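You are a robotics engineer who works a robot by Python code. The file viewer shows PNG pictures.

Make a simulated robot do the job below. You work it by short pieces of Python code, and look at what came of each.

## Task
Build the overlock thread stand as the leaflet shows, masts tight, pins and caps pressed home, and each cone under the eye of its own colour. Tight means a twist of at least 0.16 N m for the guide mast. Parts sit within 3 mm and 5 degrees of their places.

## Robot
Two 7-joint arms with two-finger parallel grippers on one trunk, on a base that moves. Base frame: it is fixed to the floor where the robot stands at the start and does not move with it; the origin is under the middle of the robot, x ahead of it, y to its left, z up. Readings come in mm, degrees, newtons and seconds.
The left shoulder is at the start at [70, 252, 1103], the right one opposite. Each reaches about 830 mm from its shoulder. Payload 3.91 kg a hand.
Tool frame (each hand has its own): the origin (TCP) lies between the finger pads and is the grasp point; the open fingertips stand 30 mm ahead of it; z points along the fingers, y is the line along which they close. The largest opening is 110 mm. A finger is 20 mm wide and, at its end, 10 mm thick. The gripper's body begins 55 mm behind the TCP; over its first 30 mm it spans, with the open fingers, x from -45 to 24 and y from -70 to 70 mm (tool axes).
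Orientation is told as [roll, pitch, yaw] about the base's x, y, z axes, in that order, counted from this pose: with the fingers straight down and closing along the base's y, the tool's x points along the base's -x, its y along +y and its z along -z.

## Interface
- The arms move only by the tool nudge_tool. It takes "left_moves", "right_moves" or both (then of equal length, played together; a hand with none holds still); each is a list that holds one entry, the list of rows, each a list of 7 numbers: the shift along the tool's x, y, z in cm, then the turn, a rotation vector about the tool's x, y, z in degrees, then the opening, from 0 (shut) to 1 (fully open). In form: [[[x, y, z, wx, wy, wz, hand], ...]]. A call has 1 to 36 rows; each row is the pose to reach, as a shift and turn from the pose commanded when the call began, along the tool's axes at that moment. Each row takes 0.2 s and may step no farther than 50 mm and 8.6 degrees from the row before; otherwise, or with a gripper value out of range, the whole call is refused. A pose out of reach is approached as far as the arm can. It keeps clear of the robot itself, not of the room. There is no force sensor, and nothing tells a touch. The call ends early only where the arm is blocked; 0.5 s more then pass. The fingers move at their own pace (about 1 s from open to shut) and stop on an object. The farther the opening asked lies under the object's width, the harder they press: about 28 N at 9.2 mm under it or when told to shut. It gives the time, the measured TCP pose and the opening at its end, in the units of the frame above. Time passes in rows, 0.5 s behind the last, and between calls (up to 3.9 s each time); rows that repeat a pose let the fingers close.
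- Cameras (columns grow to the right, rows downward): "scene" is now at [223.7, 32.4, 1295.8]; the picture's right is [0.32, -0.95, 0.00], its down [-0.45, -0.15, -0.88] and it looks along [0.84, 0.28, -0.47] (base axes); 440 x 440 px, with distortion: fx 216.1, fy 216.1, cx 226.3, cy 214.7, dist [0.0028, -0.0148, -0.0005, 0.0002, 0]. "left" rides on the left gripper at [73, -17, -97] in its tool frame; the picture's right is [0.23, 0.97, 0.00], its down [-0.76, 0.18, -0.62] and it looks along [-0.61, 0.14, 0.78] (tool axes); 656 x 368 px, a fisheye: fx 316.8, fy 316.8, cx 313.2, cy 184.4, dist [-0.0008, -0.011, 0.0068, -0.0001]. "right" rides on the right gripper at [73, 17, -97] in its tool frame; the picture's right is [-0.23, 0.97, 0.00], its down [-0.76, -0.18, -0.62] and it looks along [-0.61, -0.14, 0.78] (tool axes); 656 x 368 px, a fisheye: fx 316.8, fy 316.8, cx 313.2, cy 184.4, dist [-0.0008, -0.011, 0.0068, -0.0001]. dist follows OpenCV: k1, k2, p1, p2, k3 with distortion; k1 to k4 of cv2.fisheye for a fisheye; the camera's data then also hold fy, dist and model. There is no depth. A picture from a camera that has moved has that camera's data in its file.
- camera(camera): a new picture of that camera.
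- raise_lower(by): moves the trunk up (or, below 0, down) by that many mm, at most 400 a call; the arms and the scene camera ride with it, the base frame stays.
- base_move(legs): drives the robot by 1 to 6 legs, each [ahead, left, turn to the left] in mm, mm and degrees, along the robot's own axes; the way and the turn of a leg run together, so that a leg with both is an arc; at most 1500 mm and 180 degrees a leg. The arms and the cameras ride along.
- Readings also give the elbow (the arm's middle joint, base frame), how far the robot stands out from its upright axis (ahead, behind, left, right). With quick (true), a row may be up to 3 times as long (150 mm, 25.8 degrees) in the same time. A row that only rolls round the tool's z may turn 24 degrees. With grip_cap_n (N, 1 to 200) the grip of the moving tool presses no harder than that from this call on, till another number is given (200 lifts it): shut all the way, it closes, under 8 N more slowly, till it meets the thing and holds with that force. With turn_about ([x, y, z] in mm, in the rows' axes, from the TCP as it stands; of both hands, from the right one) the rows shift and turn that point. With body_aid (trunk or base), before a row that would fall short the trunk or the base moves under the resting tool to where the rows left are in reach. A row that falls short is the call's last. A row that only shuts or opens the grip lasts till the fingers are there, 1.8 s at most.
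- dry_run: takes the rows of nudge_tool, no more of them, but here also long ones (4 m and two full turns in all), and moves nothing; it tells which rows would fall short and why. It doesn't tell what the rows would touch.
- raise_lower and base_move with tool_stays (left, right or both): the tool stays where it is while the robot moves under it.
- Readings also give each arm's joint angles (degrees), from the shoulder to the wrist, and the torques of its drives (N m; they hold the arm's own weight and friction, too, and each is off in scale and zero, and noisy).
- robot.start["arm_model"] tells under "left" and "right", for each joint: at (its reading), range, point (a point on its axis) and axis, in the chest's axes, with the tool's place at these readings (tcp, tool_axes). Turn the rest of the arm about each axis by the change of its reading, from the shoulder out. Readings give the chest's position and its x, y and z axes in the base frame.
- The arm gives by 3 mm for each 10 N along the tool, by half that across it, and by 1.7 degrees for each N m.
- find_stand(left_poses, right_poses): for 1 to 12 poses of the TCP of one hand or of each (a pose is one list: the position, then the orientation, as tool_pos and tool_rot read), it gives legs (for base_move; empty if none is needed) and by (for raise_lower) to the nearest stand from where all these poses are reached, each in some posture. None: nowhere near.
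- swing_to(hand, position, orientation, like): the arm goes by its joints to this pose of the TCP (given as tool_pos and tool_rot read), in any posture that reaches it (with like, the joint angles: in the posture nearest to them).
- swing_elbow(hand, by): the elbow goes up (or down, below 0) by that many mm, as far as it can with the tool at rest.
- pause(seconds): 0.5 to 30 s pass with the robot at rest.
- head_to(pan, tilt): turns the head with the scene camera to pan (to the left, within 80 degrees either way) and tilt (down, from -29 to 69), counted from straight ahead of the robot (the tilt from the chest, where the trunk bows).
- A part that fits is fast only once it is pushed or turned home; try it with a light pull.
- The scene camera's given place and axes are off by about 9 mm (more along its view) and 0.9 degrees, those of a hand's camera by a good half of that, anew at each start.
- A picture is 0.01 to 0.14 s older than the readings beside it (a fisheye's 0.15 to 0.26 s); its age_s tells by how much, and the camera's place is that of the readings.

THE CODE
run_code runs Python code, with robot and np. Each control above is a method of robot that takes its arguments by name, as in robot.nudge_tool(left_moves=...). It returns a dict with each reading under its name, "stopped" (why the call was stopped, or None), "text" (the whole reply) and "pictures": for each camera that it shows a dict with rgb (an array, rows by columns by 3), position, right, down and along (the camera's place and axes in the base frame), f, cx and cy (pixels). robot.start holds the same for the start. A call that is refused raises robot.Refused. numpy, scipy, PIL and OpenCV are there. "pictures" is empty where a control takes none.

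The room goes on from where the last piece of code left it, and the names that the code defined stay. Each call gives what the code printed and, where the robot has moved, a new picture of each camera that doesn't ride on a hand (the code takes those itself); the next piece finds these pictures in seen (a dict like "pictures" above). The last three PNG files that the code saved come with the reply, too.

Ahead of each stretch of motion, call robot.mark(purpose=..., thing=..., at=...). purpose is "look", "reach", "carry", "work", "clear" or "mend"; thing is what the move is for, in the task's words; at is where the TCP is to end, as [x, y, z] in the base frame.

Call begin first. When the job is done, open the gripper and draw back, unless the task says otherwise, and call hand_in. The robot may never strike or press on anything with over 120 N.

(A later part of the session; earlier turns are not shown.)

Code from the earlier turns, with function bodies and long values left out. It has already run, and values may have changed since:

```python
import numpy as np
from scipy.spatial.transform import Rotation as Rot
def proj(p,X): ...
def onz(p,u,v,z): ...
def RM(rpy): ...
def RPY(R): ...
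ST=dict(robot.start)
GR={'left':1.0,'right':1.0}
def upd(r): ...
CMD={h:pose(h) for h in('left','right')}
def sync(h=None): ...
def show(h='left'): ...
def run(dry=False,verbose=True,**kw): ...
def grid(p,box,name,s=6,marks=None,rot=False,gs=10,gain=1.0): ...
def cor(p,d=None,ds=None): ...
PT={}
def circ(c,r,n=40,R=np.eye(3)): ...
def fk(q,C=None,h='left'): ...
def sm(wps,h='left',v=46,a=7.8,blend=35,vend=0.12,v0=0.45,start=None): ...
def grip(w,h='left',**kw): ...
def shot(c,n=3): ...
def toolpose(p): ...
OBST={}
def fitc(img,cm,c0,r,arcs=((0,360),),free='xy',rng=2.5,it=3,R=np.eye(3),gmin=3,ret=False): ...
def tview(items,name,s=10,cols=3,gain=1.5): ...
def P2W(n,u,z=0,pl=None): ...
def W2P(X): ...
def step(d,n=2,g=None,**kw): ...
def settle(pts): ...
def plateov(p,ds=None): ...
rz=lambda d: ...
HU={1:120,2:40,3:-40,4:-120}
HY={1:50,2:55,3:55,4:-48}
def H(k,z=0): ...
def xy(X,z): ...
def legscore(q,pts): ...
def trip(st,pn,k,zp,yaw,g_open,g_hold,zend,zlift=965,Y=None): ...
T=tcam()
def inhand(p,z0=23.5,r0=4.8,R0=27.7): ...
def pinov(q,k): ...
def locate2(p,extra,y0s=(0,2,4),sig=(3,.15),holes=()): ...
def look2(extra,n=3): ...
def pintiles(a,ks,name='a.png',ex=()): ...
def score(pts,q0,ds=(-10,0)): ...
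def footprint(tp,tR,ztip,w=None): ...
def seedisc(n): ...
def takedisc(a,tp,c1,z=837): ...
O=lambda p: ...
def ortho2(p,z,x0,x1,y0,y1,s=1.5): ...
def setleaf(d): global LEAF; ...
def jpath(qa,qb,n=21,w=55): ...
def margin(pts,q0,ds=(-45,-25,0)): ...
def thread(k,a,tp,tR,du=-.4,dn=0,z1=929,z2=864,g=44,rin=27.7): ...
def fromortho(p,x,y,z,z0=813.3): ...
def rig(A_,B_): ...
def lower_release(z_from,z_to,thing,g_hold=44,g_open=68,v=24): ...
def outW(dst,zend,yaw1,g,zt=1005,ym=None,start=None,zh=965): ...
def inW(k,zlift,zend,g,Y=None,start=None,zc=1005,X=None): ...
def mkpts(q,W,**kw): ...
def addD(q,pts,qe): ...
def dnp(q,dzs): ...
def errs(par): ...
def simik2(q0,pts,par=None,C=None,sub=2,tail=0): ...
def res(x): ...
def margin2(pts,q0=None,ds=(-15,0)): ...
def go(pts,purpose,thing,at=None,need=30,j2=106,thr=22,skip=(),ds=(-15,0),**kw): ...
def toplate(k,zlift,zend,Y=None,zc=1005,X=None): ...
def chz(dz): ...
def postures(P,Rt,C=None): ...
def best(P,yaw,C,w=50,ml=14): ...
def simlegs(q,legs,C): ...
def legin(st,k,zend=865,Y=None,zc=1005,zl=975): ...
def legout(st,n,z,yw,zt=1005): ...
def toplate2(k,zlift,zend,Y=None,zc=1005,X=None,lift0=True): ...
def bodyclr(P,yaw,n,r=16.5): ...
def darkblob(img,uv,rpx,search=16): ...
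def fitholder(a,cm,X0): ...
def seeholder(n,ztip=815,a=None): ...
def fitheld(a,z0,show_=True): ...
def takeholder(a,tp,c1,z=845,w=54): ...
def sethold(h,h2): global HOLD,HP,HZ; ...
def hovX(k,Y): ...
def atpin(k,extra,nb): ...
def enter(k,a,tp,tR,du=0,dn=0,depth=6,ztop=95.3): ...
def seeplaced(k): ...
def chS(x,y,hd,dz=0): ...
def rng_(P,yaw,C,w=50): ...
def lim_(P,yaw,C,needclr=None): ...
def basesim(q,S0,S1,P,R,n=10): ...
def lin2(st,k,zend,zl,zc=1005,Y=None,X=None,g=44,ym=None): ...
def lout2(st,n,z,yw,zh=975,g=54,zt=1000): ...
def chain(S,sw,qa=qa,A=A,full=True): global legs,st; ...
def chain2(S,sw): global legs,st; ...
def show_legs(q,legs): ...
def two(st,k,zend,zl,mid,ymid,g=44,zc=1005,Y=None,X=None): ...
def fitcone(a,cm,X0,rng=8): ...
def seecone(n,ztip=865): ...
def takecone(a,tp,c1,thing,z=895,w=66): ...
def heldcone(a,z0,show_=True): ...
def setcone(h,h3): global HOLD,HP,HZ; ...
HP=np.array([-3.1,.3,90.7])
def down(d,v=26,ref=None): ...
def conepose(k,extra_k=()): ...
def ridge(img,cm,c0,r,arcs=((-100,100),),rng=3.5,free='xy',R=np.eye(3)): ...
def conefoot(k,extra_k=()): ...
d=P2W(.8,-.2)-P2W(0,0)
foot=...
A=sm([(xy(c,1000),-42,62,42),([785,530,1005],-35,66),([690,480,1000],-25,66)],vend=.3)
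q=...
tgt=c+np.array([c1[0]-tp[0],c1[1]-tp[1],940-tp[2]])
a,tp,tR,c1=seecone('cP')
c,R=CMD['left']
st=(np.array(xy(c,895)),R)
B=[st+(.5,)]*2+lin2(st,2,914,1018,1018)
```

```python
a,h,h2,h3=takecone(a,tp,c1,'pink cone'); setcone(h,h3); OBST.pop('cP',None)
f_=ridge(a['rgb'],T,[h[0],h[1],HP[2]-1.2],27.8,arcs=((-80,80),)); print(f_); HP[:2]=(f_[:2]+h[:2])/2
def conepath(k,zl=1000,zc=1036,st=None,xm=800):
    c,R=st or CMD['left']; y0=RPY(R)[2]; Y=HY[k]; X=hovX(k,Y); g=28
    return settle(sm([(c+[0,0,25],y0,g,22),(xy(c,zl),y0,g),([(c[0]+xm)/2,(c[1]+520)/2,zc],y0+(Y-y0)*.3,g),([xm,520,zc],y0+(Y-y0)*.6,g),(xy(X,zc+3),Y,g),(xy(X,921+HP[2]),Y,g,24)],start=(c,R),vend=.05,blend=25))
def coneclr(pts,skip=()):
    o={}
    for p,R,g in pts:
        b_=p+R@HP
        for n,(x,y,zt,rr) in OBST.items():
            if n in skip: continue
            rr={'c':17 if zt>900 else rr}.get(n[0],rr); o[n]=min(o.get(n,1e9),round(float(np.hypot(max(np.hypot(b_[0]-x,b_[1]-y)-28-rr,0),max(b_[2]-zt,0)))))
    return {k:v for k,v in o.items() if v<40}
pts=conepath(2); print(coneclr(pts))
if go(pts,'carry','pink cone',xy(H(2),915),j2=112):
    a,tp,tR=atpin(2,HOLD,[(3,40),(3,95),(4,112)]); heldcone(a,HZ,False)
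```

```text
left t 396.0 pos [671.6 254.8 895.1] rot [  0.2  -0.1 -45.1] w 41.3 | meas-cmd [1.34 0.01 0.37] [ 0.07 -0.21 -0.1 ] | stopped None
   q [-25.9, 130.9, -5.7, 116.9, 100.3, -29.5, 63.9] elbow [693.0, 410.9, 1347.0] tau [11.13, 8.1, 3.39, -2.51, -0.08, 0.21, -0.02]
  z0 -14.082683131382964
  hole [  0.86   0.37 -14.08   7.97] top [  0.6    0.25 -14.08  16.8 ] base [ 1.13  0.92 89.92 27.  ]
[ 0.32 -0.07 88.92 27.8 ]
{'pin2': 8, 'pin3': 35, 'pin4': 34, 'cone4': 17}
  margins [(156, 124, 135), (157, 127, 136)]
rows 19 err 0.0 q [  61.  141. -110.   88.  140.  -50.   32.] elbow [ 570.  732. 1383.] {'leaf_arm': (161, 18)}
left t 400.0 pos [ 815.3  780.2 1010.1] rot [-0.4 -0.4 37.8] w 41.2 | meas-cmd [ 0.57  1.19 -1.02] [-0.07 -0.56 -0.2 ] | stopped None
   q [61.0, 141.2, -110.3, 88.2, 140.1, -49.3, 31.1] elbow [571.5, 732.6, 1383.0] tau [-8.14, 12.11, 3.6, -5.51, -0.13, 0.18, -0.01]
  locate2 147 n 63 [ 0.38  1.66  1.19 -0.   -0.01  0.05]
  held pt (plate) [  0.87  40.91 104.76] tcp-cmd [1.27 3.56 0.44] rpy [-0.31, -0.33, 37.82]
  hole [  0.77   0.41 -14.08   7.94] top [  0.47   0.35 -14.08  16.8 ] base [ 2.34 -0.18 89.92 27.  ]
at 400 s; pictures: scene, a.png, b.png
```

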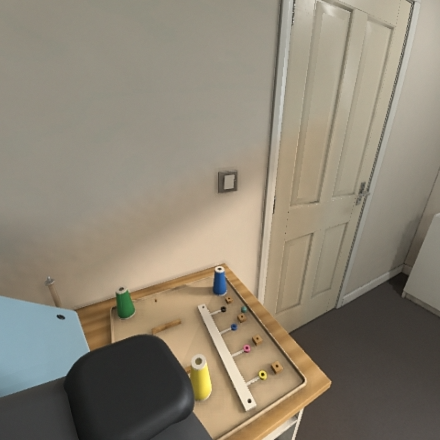

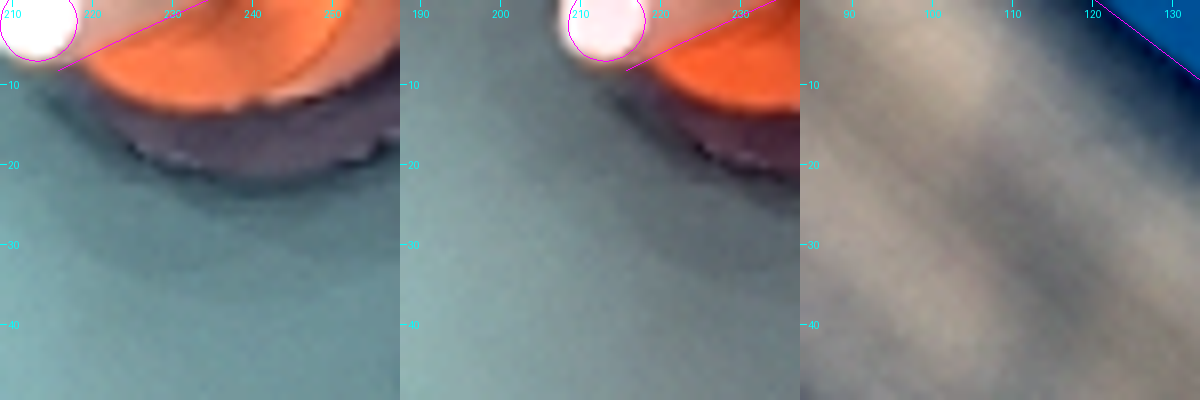

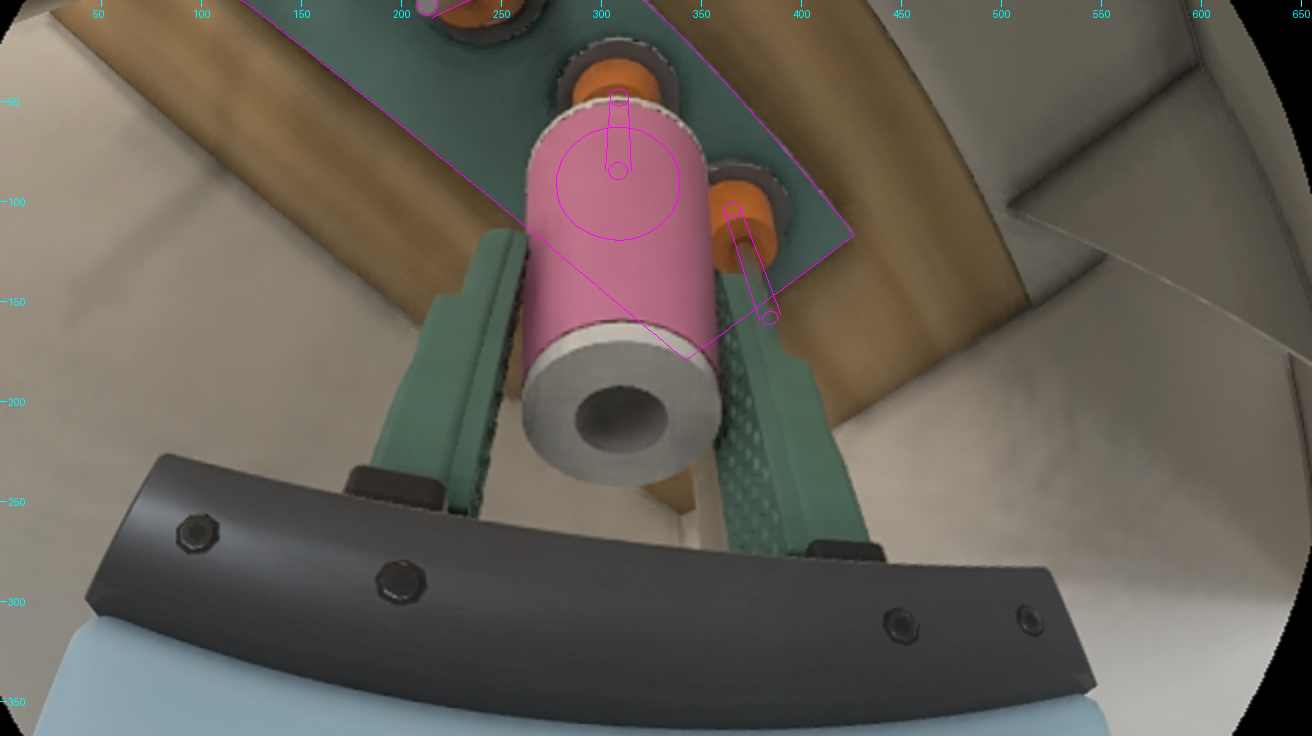

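```python
def lowercone(k,a,tp,tR,nb,du=.6):
    d=P2W(0,HU[k]+du,13)-(tp+tR@HP); print('  d',d); F,e=down(d,v=28)
    return conefoot(k,nb)+(F,)
a,tp,tR,foot,F=lowercone(2,a,tp,tR,(3,1))
```

```text
d [ -0.83  -0.4  -91.76]
  F [-0.19 -0.16 -2.76] short by 0.6 z 918.9 None
  locate2 148 n 61 [-0.09  2.17  2.04 -0.02 -0.    0.09]
  hole [  0.77   0.42 -14.08   7.94] top [  0.4    0.36 -14.08  16.8 ] base [ 2.32 -0.2  89.92 27.  ]
  foot tool [ 0.77 -0.02 88.92] plate [ 0.43 39.69 15.49] top plate [ -0.55  40.21 118.48]
at 402 s; pictures: scene, a.png
```

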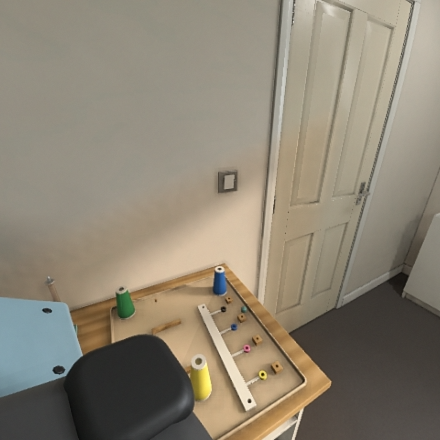

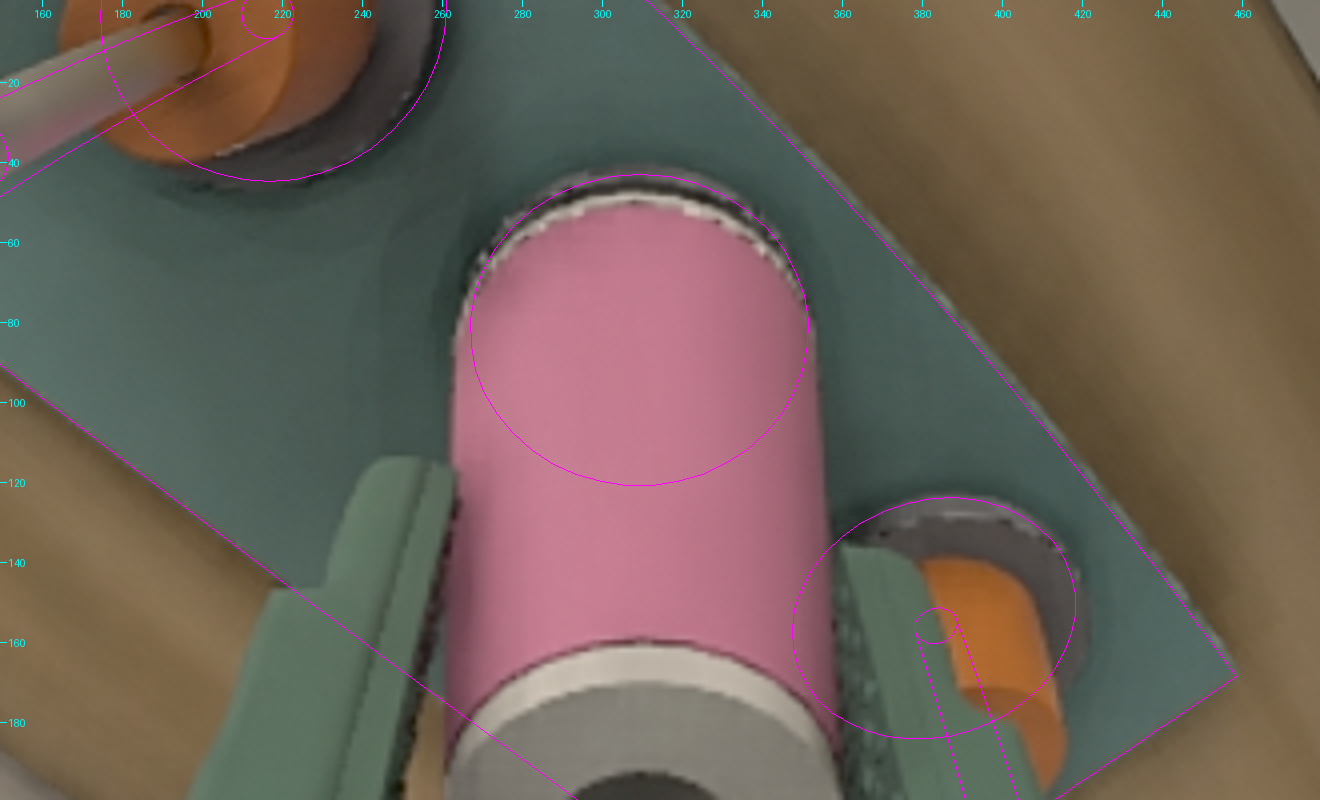

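```python
def setcone_down(k,foot,thing,nb):
    d=P2W(-foot[0]*.8,(HU[k]-foot[1])*.8)-P2W(0,0); dz=(816.7+9.3+HP[2]-1.2)-ST['left_tool_pos'][2]-.7; c,R=CMD['left']; print('  d',d,dz)
    run(left=[(c+[d[0],d[1],dz*.5],R,GR['left']),(c+[d[0],d[1],dz],R,GR['left'])],verbose=False); print('  z',ST['left_tool_pos'][2])
    robot.mark(purpose='clear',thing=thing,at=list(map(float,xy(c,1005))))
    grip(62,verbose=False); OBST['cone%d'%k]=(H(k)[0],H(k)[1],930,21); OBST['cone%db'%k]=(H(k)[0],H(k)[1],870,27)
    return conefoot(k,nb)
a,tp,tR,foot=setcone_down(2,foot,'pink cone',(3,1))
PT['cY']=np.array([583.5,271,909.7]); c,R=CMD['left']
for yw in(30,0,-30):
    A=settle(sm([(xy(c,990),38,62,42),([790,520,1000],(38+yw)/2,66),(xy(PT['cY']+[25,0,0],985),yw,66),(xy(PT['cY'],942),yw,66,32)],vend=.04)); st=(np.array(xy(PT['cY'],895)),A[-1][1]); print(yw)
    show_legs(ST['left_joint angles'],[('cY',A),('dn',[st+(.5,)]*3),('h1',conepath(1,st=st)),('dn',[(np.array(xy(H(1),z)),RM([0,0,45]),.3) for z in(980,950,914,914)])])
```

```text
d [-0.37  0.21  0.  ] -4.682683131382942
  z 915.9
  locate2 149 n 59 [-0.96  1.57  0.81 -0.04  0.01  0.16]
  hole [  2.14  -1.62 -14.08   7.53] top [ -0.92  -0.24 -14.08  16.8 ] base [ 2.23 -0.24 89.92 27.  ]
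  foot tool [ 0.72 -0.2  88.92] plate [-0.49 40.19 10.24] top plate [ -1.45  38.2  113.24]
30
   cY rows 19 clr 103 J2>133 lim [49, 0, 9, 26, 70] end [-19. 144.  -7. 135.  92. -24. 162.]
   dn rows 3 clr 225 J2>131 lim [39, 8, 13, 87, 82] end [-29. 132.   2. 131.  77. -33. 170.]
   h1 rows 22 clr 133 J2>124 lim [41, 0, 6, 37, 50] end [  79.  145. -112.   75.  127.  -62.   34.]
   dn rows 4 clr 62 J2>138 lim [82, 4, 69, 37, 56] end [  88.  138. -125.   71.  126.  -53.   33.]
0
   cY rows 19 clr 103 J2>133 lim [49, 1, 9, 26, 70] end [-18. 141.  -6. 135.  91. -27. 132.]
   dn rows 3 clr 229 J2>133 lim [39, 9, 13, 87, 84] end [-29. 134.   0. 131.  77. -31. 141.]
   h1 rows 22 clr 137 J2>127 lim [41, 0, 6, 33, 52] end [  76.  144. -114.   75.  131.  -60.   32.]
   dn rows 4 clr 66 J2>137 lim [84, 5, 69, 34, 58] end [  86.  137. -127.   71.  130.  -51.   31.]
-30
   cY rows 19 clr 103 J2>124 lim [51, 7, 9, 26, 70] end [-17. 124.   2. 135.  86. -44. 101.]
   dn rows 3 clr 204 J2>122 lim [38, 23, 13, 88, 72] end [-30. 123.   7. 131.  76. -43. 107.]
   h1 rows 22 clr 138 J2>117 lim [40, 0, 6, 32, 53] end [  75.  144. -114.   75.  132.  -60.   31.]
   dn rows 4 clr 67 J2>136 lim [85, 5, 69, 32, 58] end [  85.  137. -127.   71.  131.  -51.   31.]
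at 403 s; pictures: scene, a.png
```

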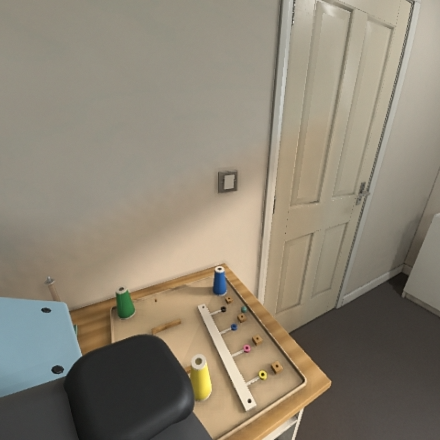

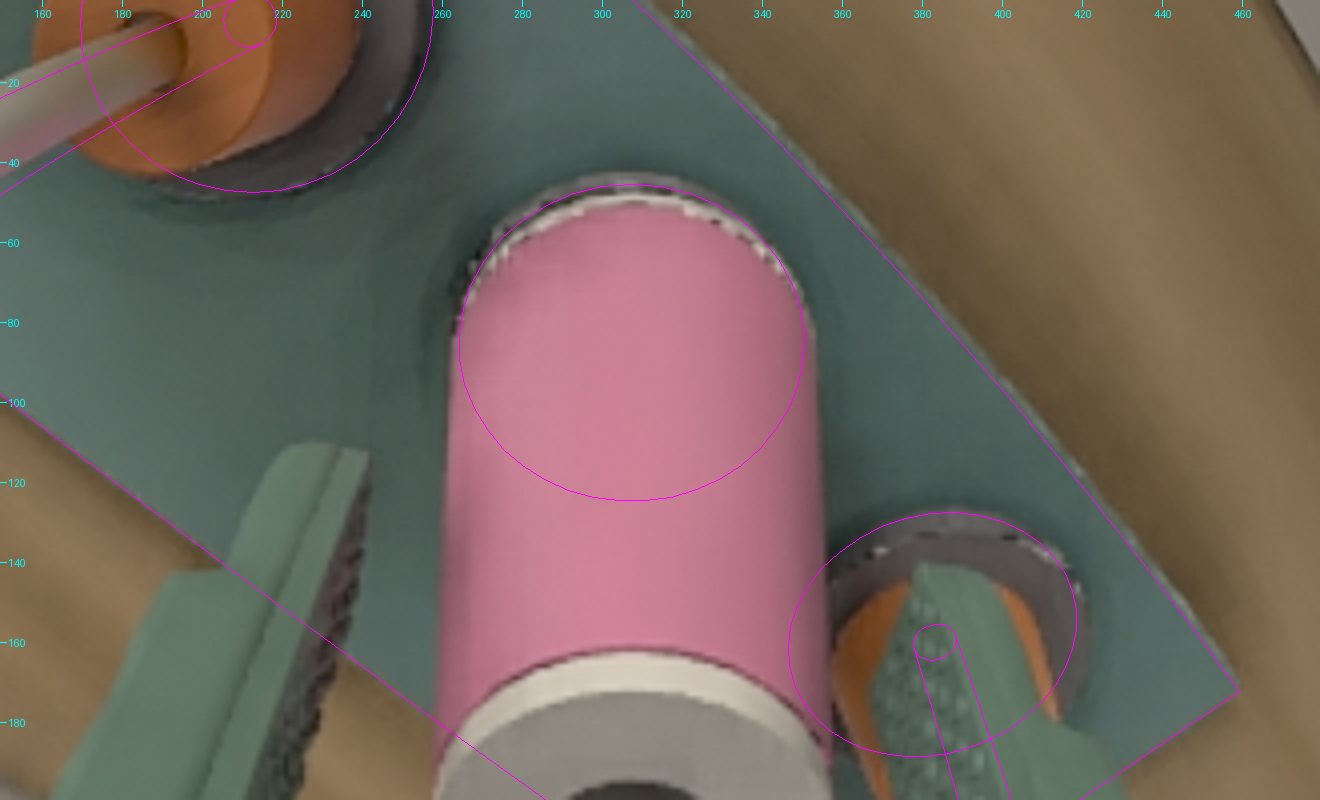

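```python
yw=-10
A=settle(sm([(xy(c,990),38,62,42),([790,520,1000],15,66),(xy(PT['cY']+[25,0,0],985),yw,66),(xy(PT['cY']+[0,2,0],942),yw,66,32)],vend=.04))
if go(A,'reach','yellow cone',xy(PT['cY'],895),j2=110,skip=('cY','cone2','cone2b','pin2','hold2')):
    a,tp,tR,c1=seecone('cY')
```

```text
margins [(95, 116, 84), (104, 134, 88)]
rows 19 err 0.0 q [-19. 147.  -9. 135.  93. -20. 122.] elbow [ 633.  374. 1419.] {'leaf_arm': (104, 0)}
left t 406.9 pos [585.  272.3 940.7] rot [ -0.2  -0.4 -10.2] w 66.2 | meas-cmd [ 1.5 -0.7 -1.3] [-0.27 -0.36 -0.2 ] | stopped None
   q [-17.1, 130.9, -1.9, 134.8, 86.4, -37.3, 122.1] elbow [685.1, 431.1, 1377.6] tau [9.77, 6.98, 3.39, -1.74, -0.11, 0.25, -0.01]
  hole [584.33 271.37 909.7    7.87] top [584.32 271.4  909.7   16.79]
cY tcp [585.09 273.26 941.42] d [-0.77 -1.86]
at 407 s; pictures: scene, a.png
```

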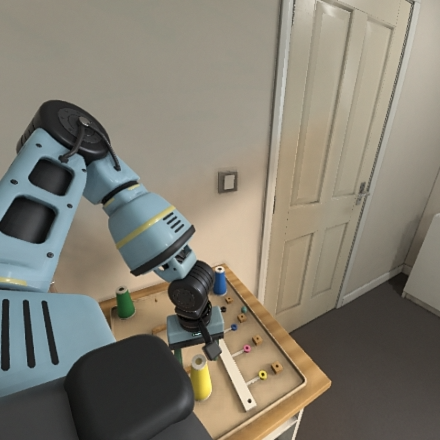

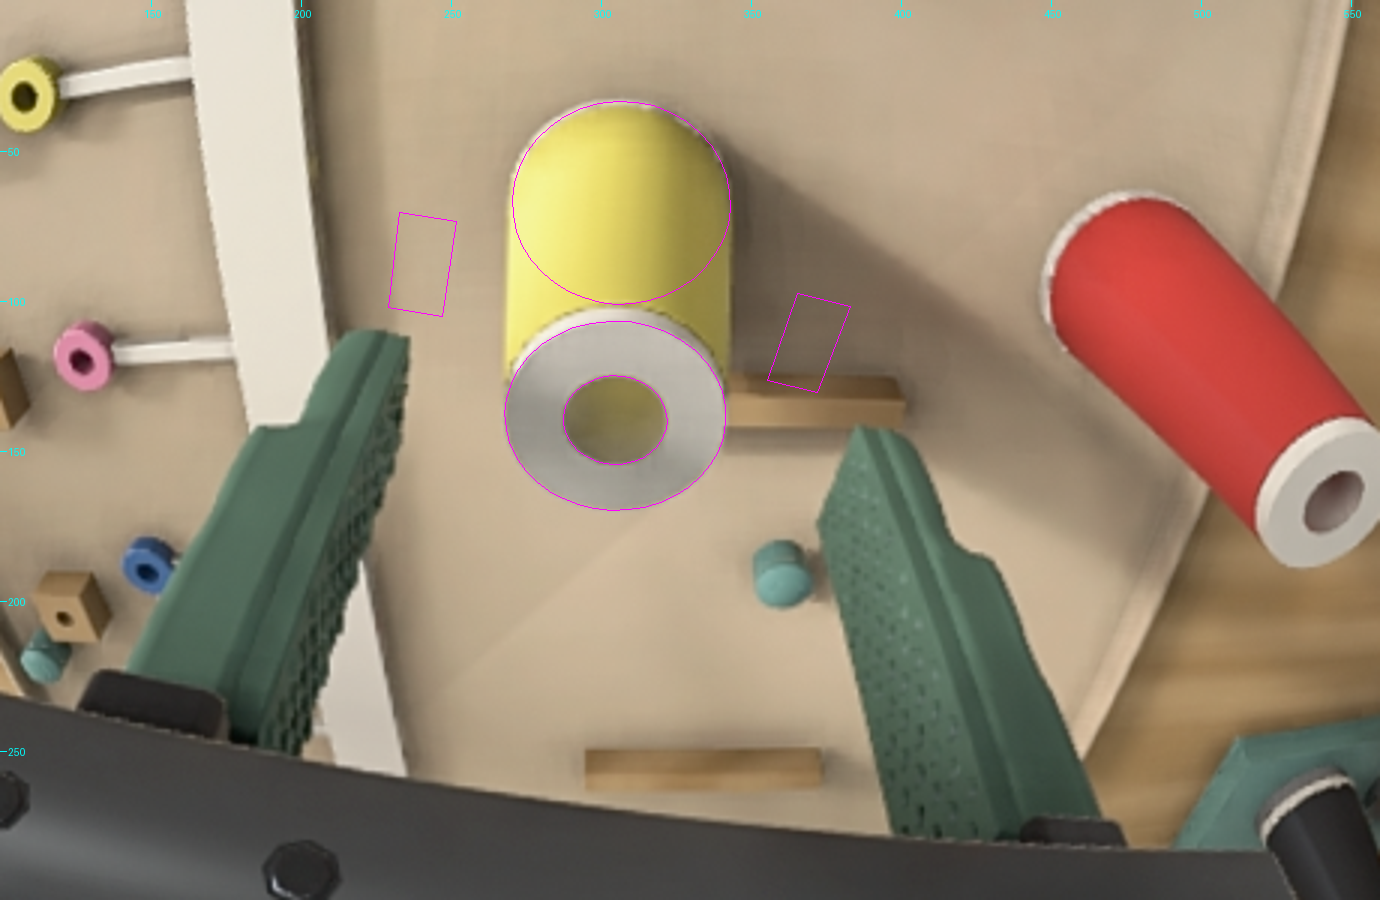

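```python
def heldcone(a,z0,show_=True):
    I=dict(a); u,v=darkblob(a['rgb'],proj(T,[0,0,z0]),16,search=18); best=None
    for X in (onz(T,u,v,z0),np.array([HP[0],HP[1],z0]),np.array([-1.5,0,z0])):
        c1,E,rms=fitc(a['rgb'],T,X,7.9,free='xyr',rng=5,ret=True); sc=rms+abs(c1[3]-7.9)
        if best is None or sc<best[0]: best=(sc,c1)
    c1=best[1]; c2=fitc(a['rgb'],T,c1[:3],16.8,arcs=((100,260),),free='xy',rng=3); c3=ridge(a['rgb'],T,c1[:3]+[0,0,103],27.8,arcs=((-80,80),),rng=4.5); print('  hole',c1,'top',c2,'foot',c3)
    if show_: tview([(a,(230,30,390,270),[circ(c2[:3],c2[3]),circ(c1[:3],c1[3]),circ(c3[:3],27.8)])],'a.png',3,1,1.3)
    return c1,c2,c3
CMD['left']=(CMD['left'][0],Rot.from_rotvec(np.radians([-.2,-.2,0])).as_matrix()@CMD['left'][1])
a,h,h2,h3=takecone(a,tp,c1,'yellow cone'); setcone(h,h3); OBST.pop('cY',None)
pts=conepath(1); print(coneclr(pts))
if np.hypot(*HP[:2])<5 and go(pts,'carry','yellow cone',xy(H(1),915),j2=112):
    a,tp,tR=atpin(1,HOLD,[(2,112),(1,0)],); heldcone(a,HZ,False)
    print(margin2([(CMD['left'][0]-[0,0,z],CMD['left'][1],.3) for z in(5,15,40,65,95,95)]))
```

```text
left t 408.8 pos [584.1 270.7 894.1] rot [ -0.2  -0.4 -10.2] w 42.4 | meas-cmd [ 1.37 -0.44 -1.48] [-0.07 -0.16 -0.2 ] | stopped None
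   q [-29.0, 129.6, 2.3, 131.5, 75.7, -35.4, 130.1] elbow [696.1, 407.7, 1341.5] tau [10.55, 5.65, 3.34, -0.3, -0.08, 0.08, 0.02]
  z0 -15.065594112731787
  hole [  0.44   0.27 -15.07   7.85] top [  0.57   0.21 -15.07  16.8 ] foot [ 0.25 -0.2  87.93 27.8 ]
{'mastL': 35, 'pin1': 8, 'pin2': 36, 'pin3': 35, 'pin4': 35, 'cone4': 18, 'cone2': 19}
  margins [(137, 121, 130), (137, 125, 131)]
rows 22 err 0.0 q [  76.  144. -114.   75.  130.  -60.   32.] elbow [ 542.  776. 1335.] {'leaf_arm': (137, 20)}
left t 413.3 pos [ 805.8  860.  1009.4] rot [-0.2 -0.1 45. ] w 42.4 | meas-cmd [-0.93  1.39 -0.73] [-0.07 -0.21 -0.  ] | stopped None
   q [76.3, 144.1, -114.1, 74.9, 131.0, -60.1, 31.6] elbow [540.9, 775.8, 1336.3] tau [-11.59, 8.12, 4.73, -5.17, -0.15, 0.16, 0.1]
  locate2 152 n 47 [-0.17  3.19  0.6   0.   -0.    0.05]
  held pt (plate) [ -0.49 122.53 104.06] tcp-cmd [ 0.12  5.13 -0.26] rpy [-0.23, -0.09, 45.0]
  hole [  0.21   0.33 -15.07   7.82] top [  0.26   0.21 -15.07  16.8 ] foot [ 0.07 -0.23 87.93 27.8 ]
[(62, 139, 125), (69, 137, 132)]
at 413 s; pictures: scene, a.png, b.png
```

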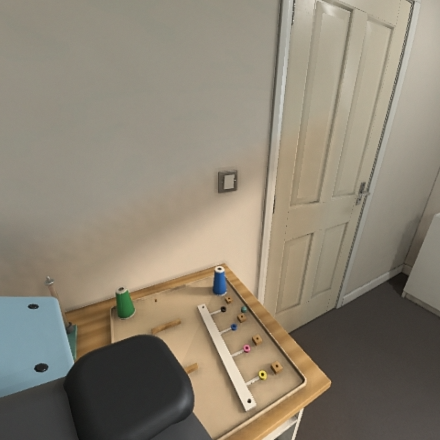

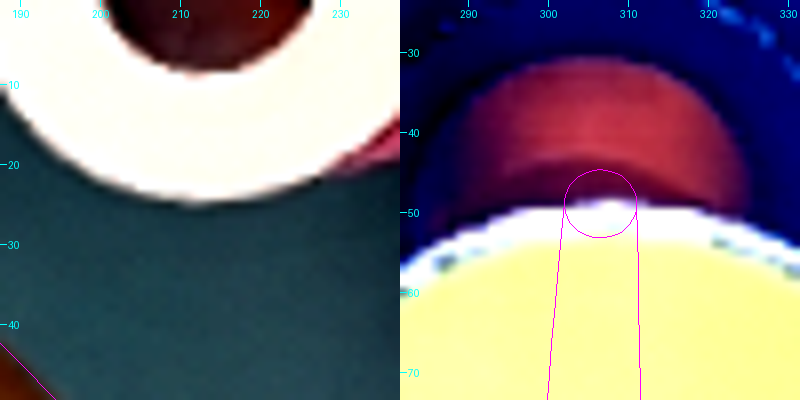

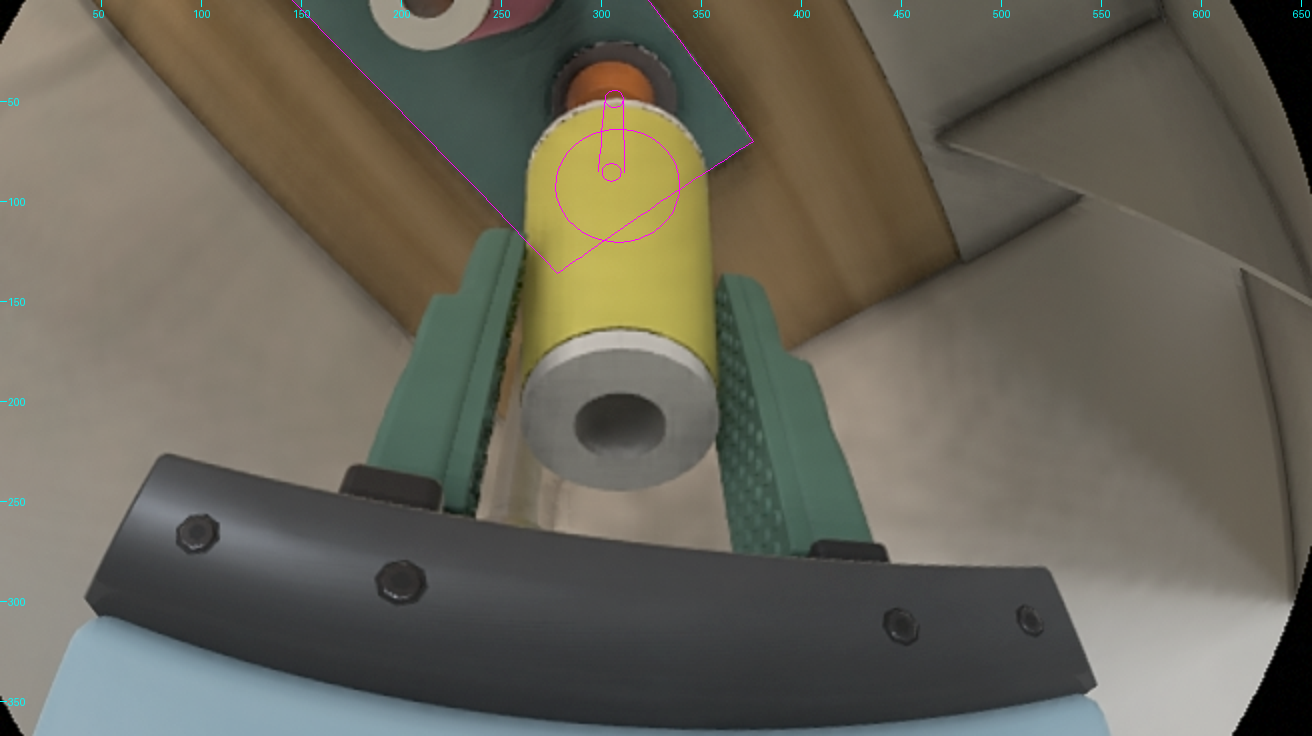

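```python
a,tp,tR,foot,F=lowercone(1,a,tp,tR,(),du=.8)
```

```text
d [  0.65  -1.67 -91.06]
  F [ 0.99 -0.3  -2.39] short by -0.0 z 918.3 None
  locate2 153 n 31 [ 0.3   4.78  1.18 -0.03 -0.01  0.15]
  hole [  0.19   0.33 -15.07   7.83] top [  0.25   0.26 -15.07  16.8 ] foot [ 0.2  -0.06 87.93 27.8 ]
  foot tool [ 0.19 -0.06 87.93] plate [  2.72 120.59  15.62] top plate [  2.08 121.29 118.61]
at 415 s; pictures: scene, a.png
```

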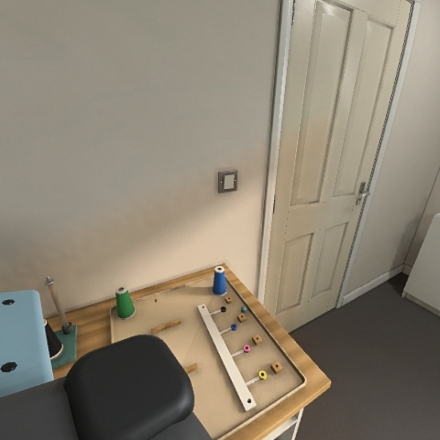

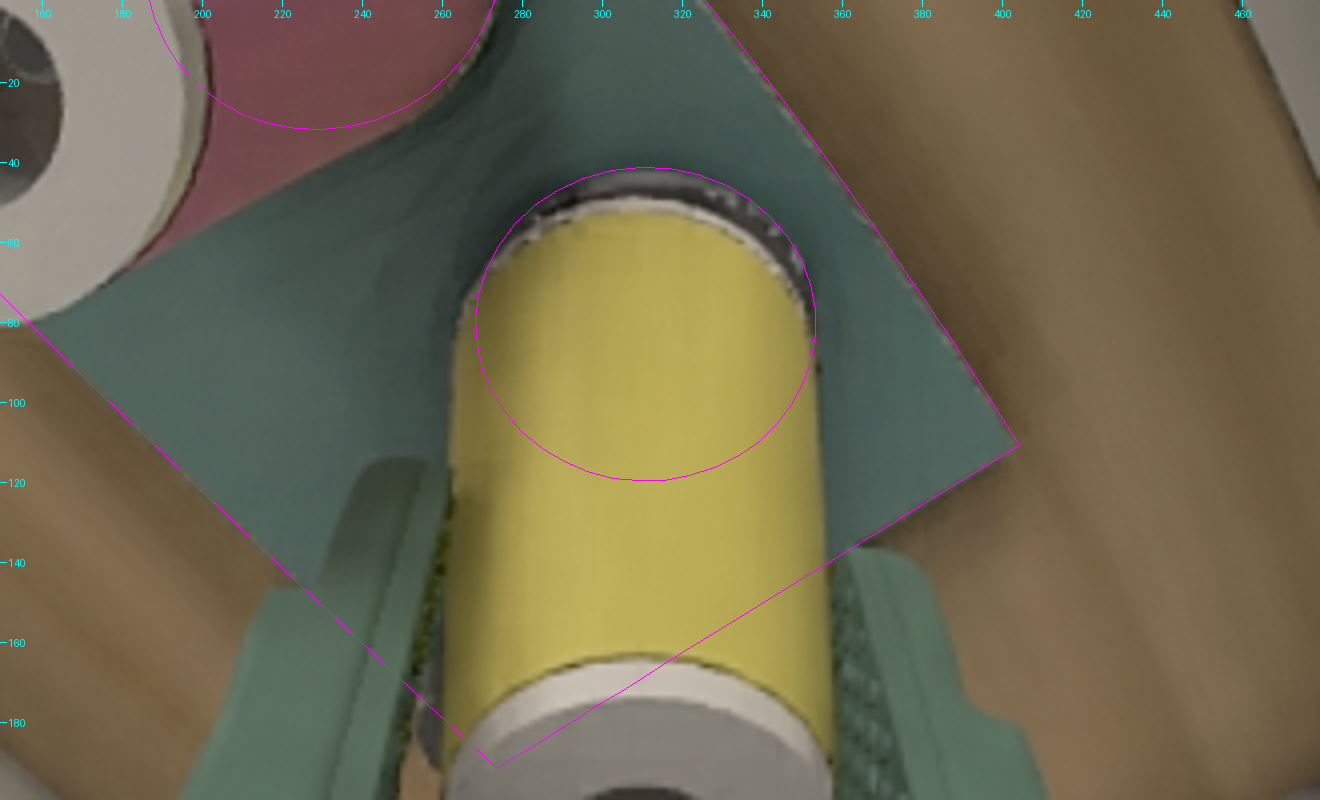

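```python
d=P2W(-2.3,-.5)-P2W(0,0); step([d[0],d[1],-2.5],2,verbose=False)
a,tp,tR,foot=conefoot(1)
if np.hypot(foot[0],foot[1]-120)<1.6:
    a,tp,tR,foot=setcone_down(1,foot,'yellow cone',())
```

```text
locate2 154 n 28 [-0.33  1.87  0.73 -0.01 -0.    0.04]
  hole [  0.2    0.33 -15.07   7.82] top [  0.29   0.23 -15.07  16.8 ] foot [ 0.21 -0.17 87.93 27.8 ]
  foot tool [ 0.22 -0.17 87.93] plate [ -1.11 118.83  13.84] top plate [ -1.71 119.35 116.84]
at 416 s; pictures: scene, a.png
```

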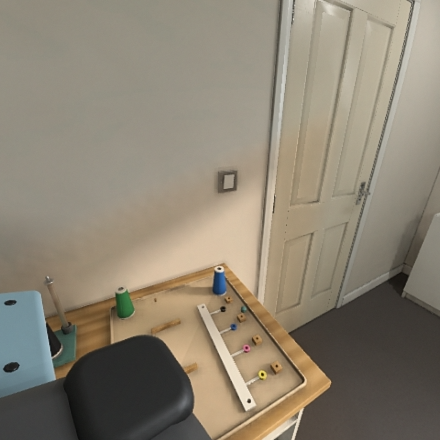

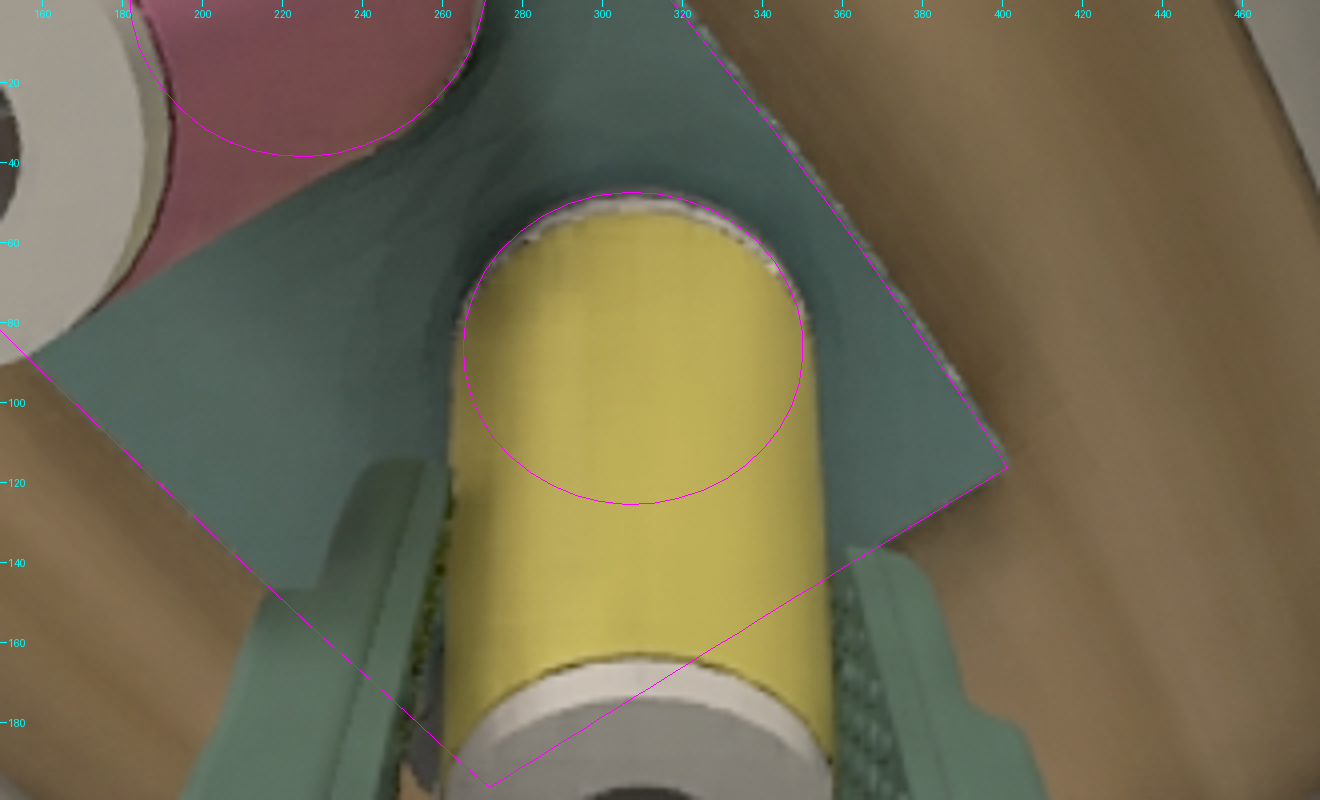

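```python
d=P2W(.5,.6)-P2W(0,0); dz=(816.7+9.3+HP[2]-1.2)-ST['left_tool_pos'][2]-.7; print(dz); step([d[0],d[1],dz],2,verbose=False)
a,tp,tR,foot=conefoot(1)
if np.hypot(foot[0],foot[1]-120)<1.6:
    robot.mark(purpose='clear',thing='yellow cone',at=list(map(float,xy(CMD['left'][0],1005))))
    grip(62,verbose=False); OBST['cone1']=(H(1)[0],H(1)[1],930,21); OBST['cone1b']=(H(1)[0],H(1)[1],870,27); a,tp,tR,foot=conefoot(1)
c,R=CMD['left']; PT['cB']=np.array([878,90,909.7])
for yw in(45,20,0):
    A=settle(sm([(xy(c,990),45,62,42),([812,520,1000],(45+yw)/2,66),(xy(PT['cB'],995),yw,66),(xy(PT['cB'],990),yw,66,32)],vend=.04)); print(yw)
    show_legs(ST['left_joint angles'],[('cB',A)]); print(np.linalg.norm(fk(simik2(ST['left_joint angles'],A)[-1])[0]-A[-1][0]))
```

```text
-4.465594112731833
  locate2 155 n 28 [-1.26  1.83  0.23 -0.04  0.01  0.15]
  hole [  0.21   0.34 -15.07   7.82] top [  0.29   0.24 -15.07  16.8 ] foot [ 0.2  -0.08 87.93 27.8 ]
  foot tool [ 0.21 -0.06 87.93] plate [ -1.39 118.98  11.59] top plate [ -1.98 119.41 114.59]
45
   cB rows 22 clr 77 J2>117 lim [9, 5, 32, 22, 42] end [-59. 138.  30.  34. 140. -73.  97.]
3.037557415406268e-07
20
   cB rows 22 clr 77 J2>111 lim [8, 5, 32, 26, 41] end [-60. 137.  33.  34. 137. -74.  72.]
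2.7873350420678257e-07
0
   cB rows 22 clr 77 J2>104 lim [8, 4, 32, 29, 41] end [-60. 137.  35.  34. 135. -74.  53.]
2.6343123628105274e-07
at 416 s; pictures: scene, a.png
```

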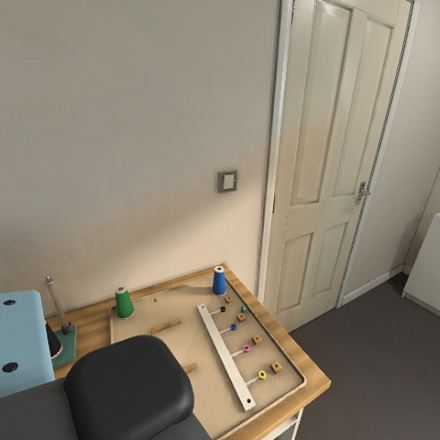

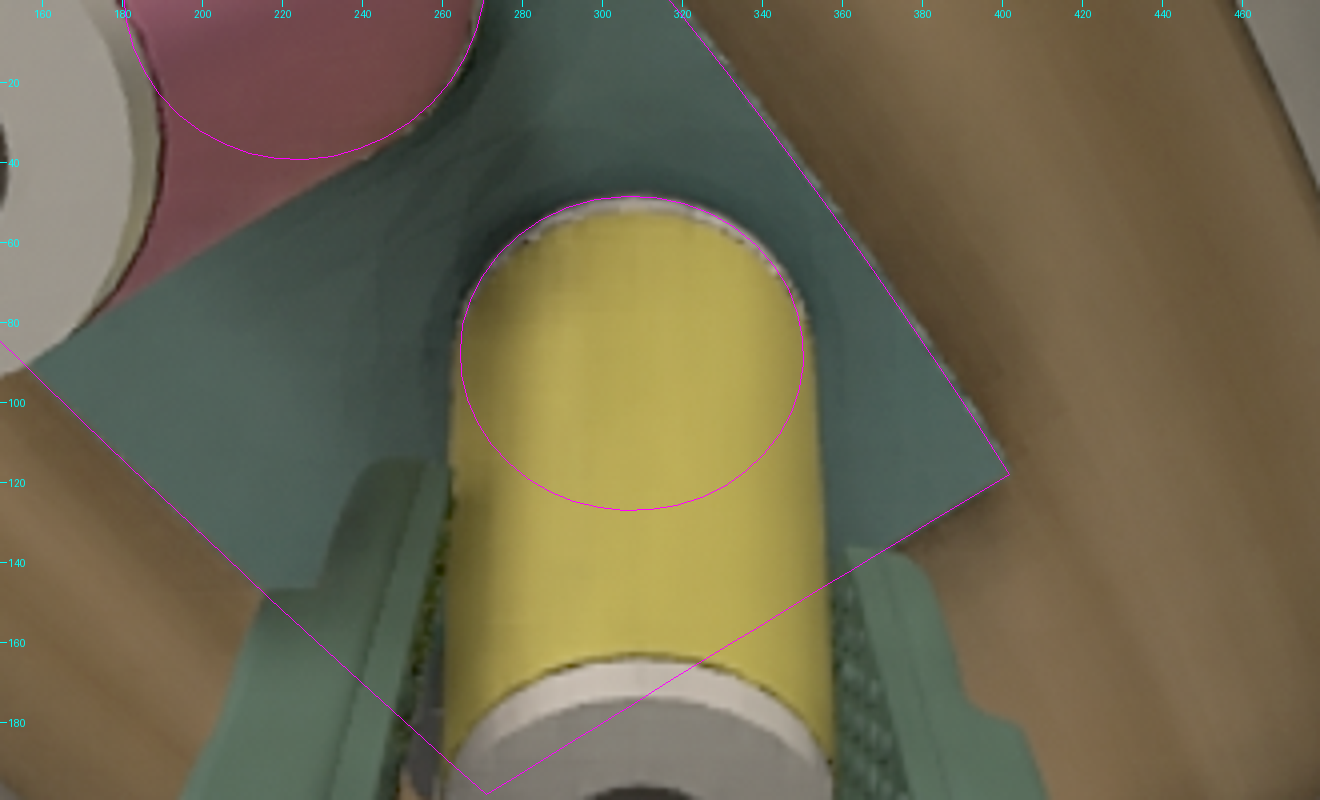

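```python
print(ST['left_tool_pos'],CMD['left'][0]); d=P2W(.9,.8)-P2W(0,0); c,R=CMD['left']; g=GR['left']
run(left=[(c+[0,0,3.5],R,g),(c+d+[0,0,3.5],R,g),(c+d,R,g)],verbose=False)
a,tp,tR,foot=conefoot(1)
if np.hypot(foot[0],foot[1]-120)<1.8:
    robot.mark(purpose='clear',thing='yellow cone',at=list(map(float,xy(CMD['left'][0],1005))))
    grip(62,verbose=False); OBST['cone1']=(H(1)[0],H(1)[1],930,21); OBST['cone1b']=(H(1)[0],H(1)[1],870,27); a,tp,tR,foot=conefoot(1)
```

```text
[807.9, 857.9, 916.0] [805.58 856.86 912.11]
  locate2 156 n 29 [ 0.24  1.32  0.95 -0.02 -0.01  0.07]
  hole [  0.2    0.32 -15.07   7.84] top [  0.29   0.27 -15.07  16.8 ] foot [ 0.19 -0.09 87.93 27.8 ]
  foot tool [ 0.2  -0.09 87.93] plate [ -0.36 120.07  11.72] top plate [ -0.78 120.72 114.72]
  locate2 157 n 32 [-1.04  2.52  0.42 -0.    0.01  0.03]
  hole [ -1.94   0.17 -15.07   8.22] top [ -3.11   0.11 -15.07  16.8 ] foot [-0.14 -0.12 87.93 27.8 ]
  foot tool [-0.15 -0.12 87.93] plate [  0.13 120.47   8.11] top plate [  1.13 122.15 111.11]
at 418 s; pictures: scene, a.png
```

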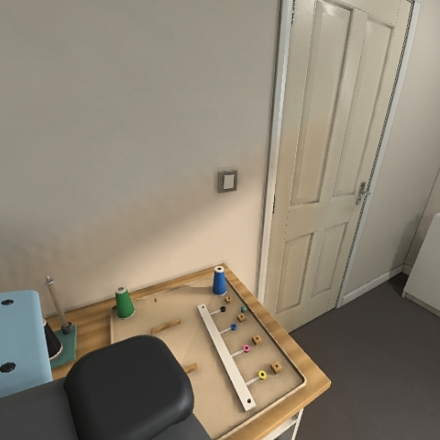

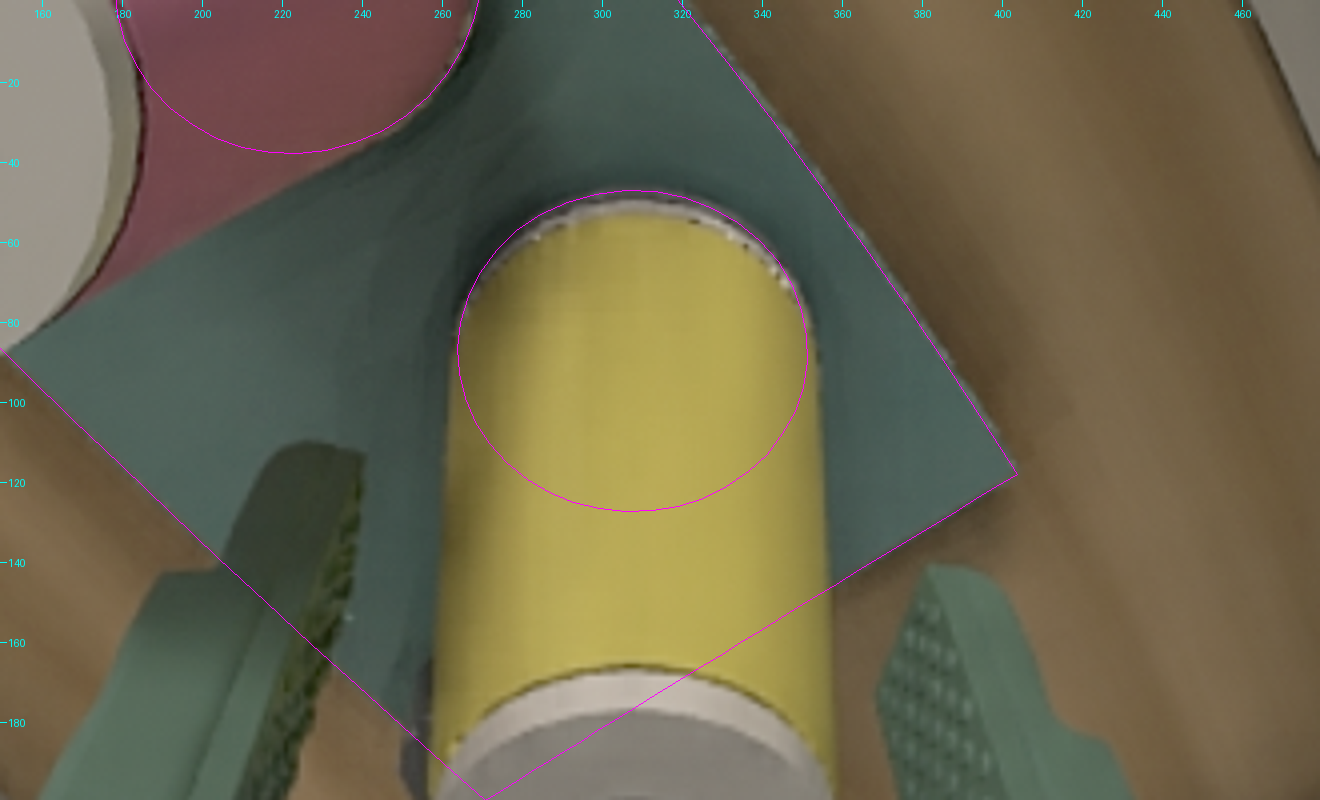

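```python
c,R=CMD['left']; yw=40
A=settle(sm([(xy(c,990),45,62,42),([812,520,1000],45,66),(xy(PT['cB']+[0,2,0],993),yw,66)],vend=.04))
if go(A,'reach','blue cone',xy(PT['cB'],895),j2=106,skip=('cB','cone1','cone1b','pin1','hold1'),ds=(-8,0)):
    r=upd(robot.raise_lower(by=-50)); print(r['stopped']); R_=CMD['left'][1]; sync(); CMD['left']=(CMD['left'][0],R_); show('left')
    a,tp,tR,c1=seecone('cB')
    print(simik2(ST['left_joint angles'],[(CMD['left'][0]-[0,0,z],R_,.6) for z in(10,30,45,48,48)])[-1].round())
```

```text
margins [(73, 111, 137), (77, 118, 139)]
rows 22 err 0.0 q [-57. 138.  28.  36. 141. -73.  92.] elbow [ 678.  317. 1253.] {'leaf_arm': (77, 0), 'mastL': (17, 0), 'cone2': (21, 0)}
left t 422.4 pos [878.2  92.  991.5] rot [ 0.1 -0.2 39.9] w 65.2 | meas-cmd [ 0.2  0.  -1.5] [ 0.21 -0.09 -0.1 ] | stopped None
   q [-58.1, 137.5, 30.0, 35.2, 138.8, -73.3, 92.1] elbow [678.8, 318.2, 1253.4] tau [17.81, 2.73, 2.3, -6.23, -0.22, 0.24, 0.06]
None
left t 423.6 pos [878.3  92.2 942.5] rot [ 0.1 -0.3 39.8] w 65.2 | meas-cmd [0. 0. 0.] [ 0.27 -0.17 -0.2 ] | stopped None
   q [-47.5, 130.0, 39.5, 46.7, 124.5, -73.2, 99.0] elbow [702.4, 335.3, 1205.7] tau [16.76, 3.46, 4.06, -5.04, -0.17, 0.15, 0.02]
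  hole [875.54  91.33 909.7    7.83] top [875.5   91.29 909.7   16.78]
cB tcp [878.71  92.36 943.26] d [-3.21 -1.07]
[-54. 131.  40.  45. 127. -68.  98.]
at 424 s; pictures: scene, a.png
```

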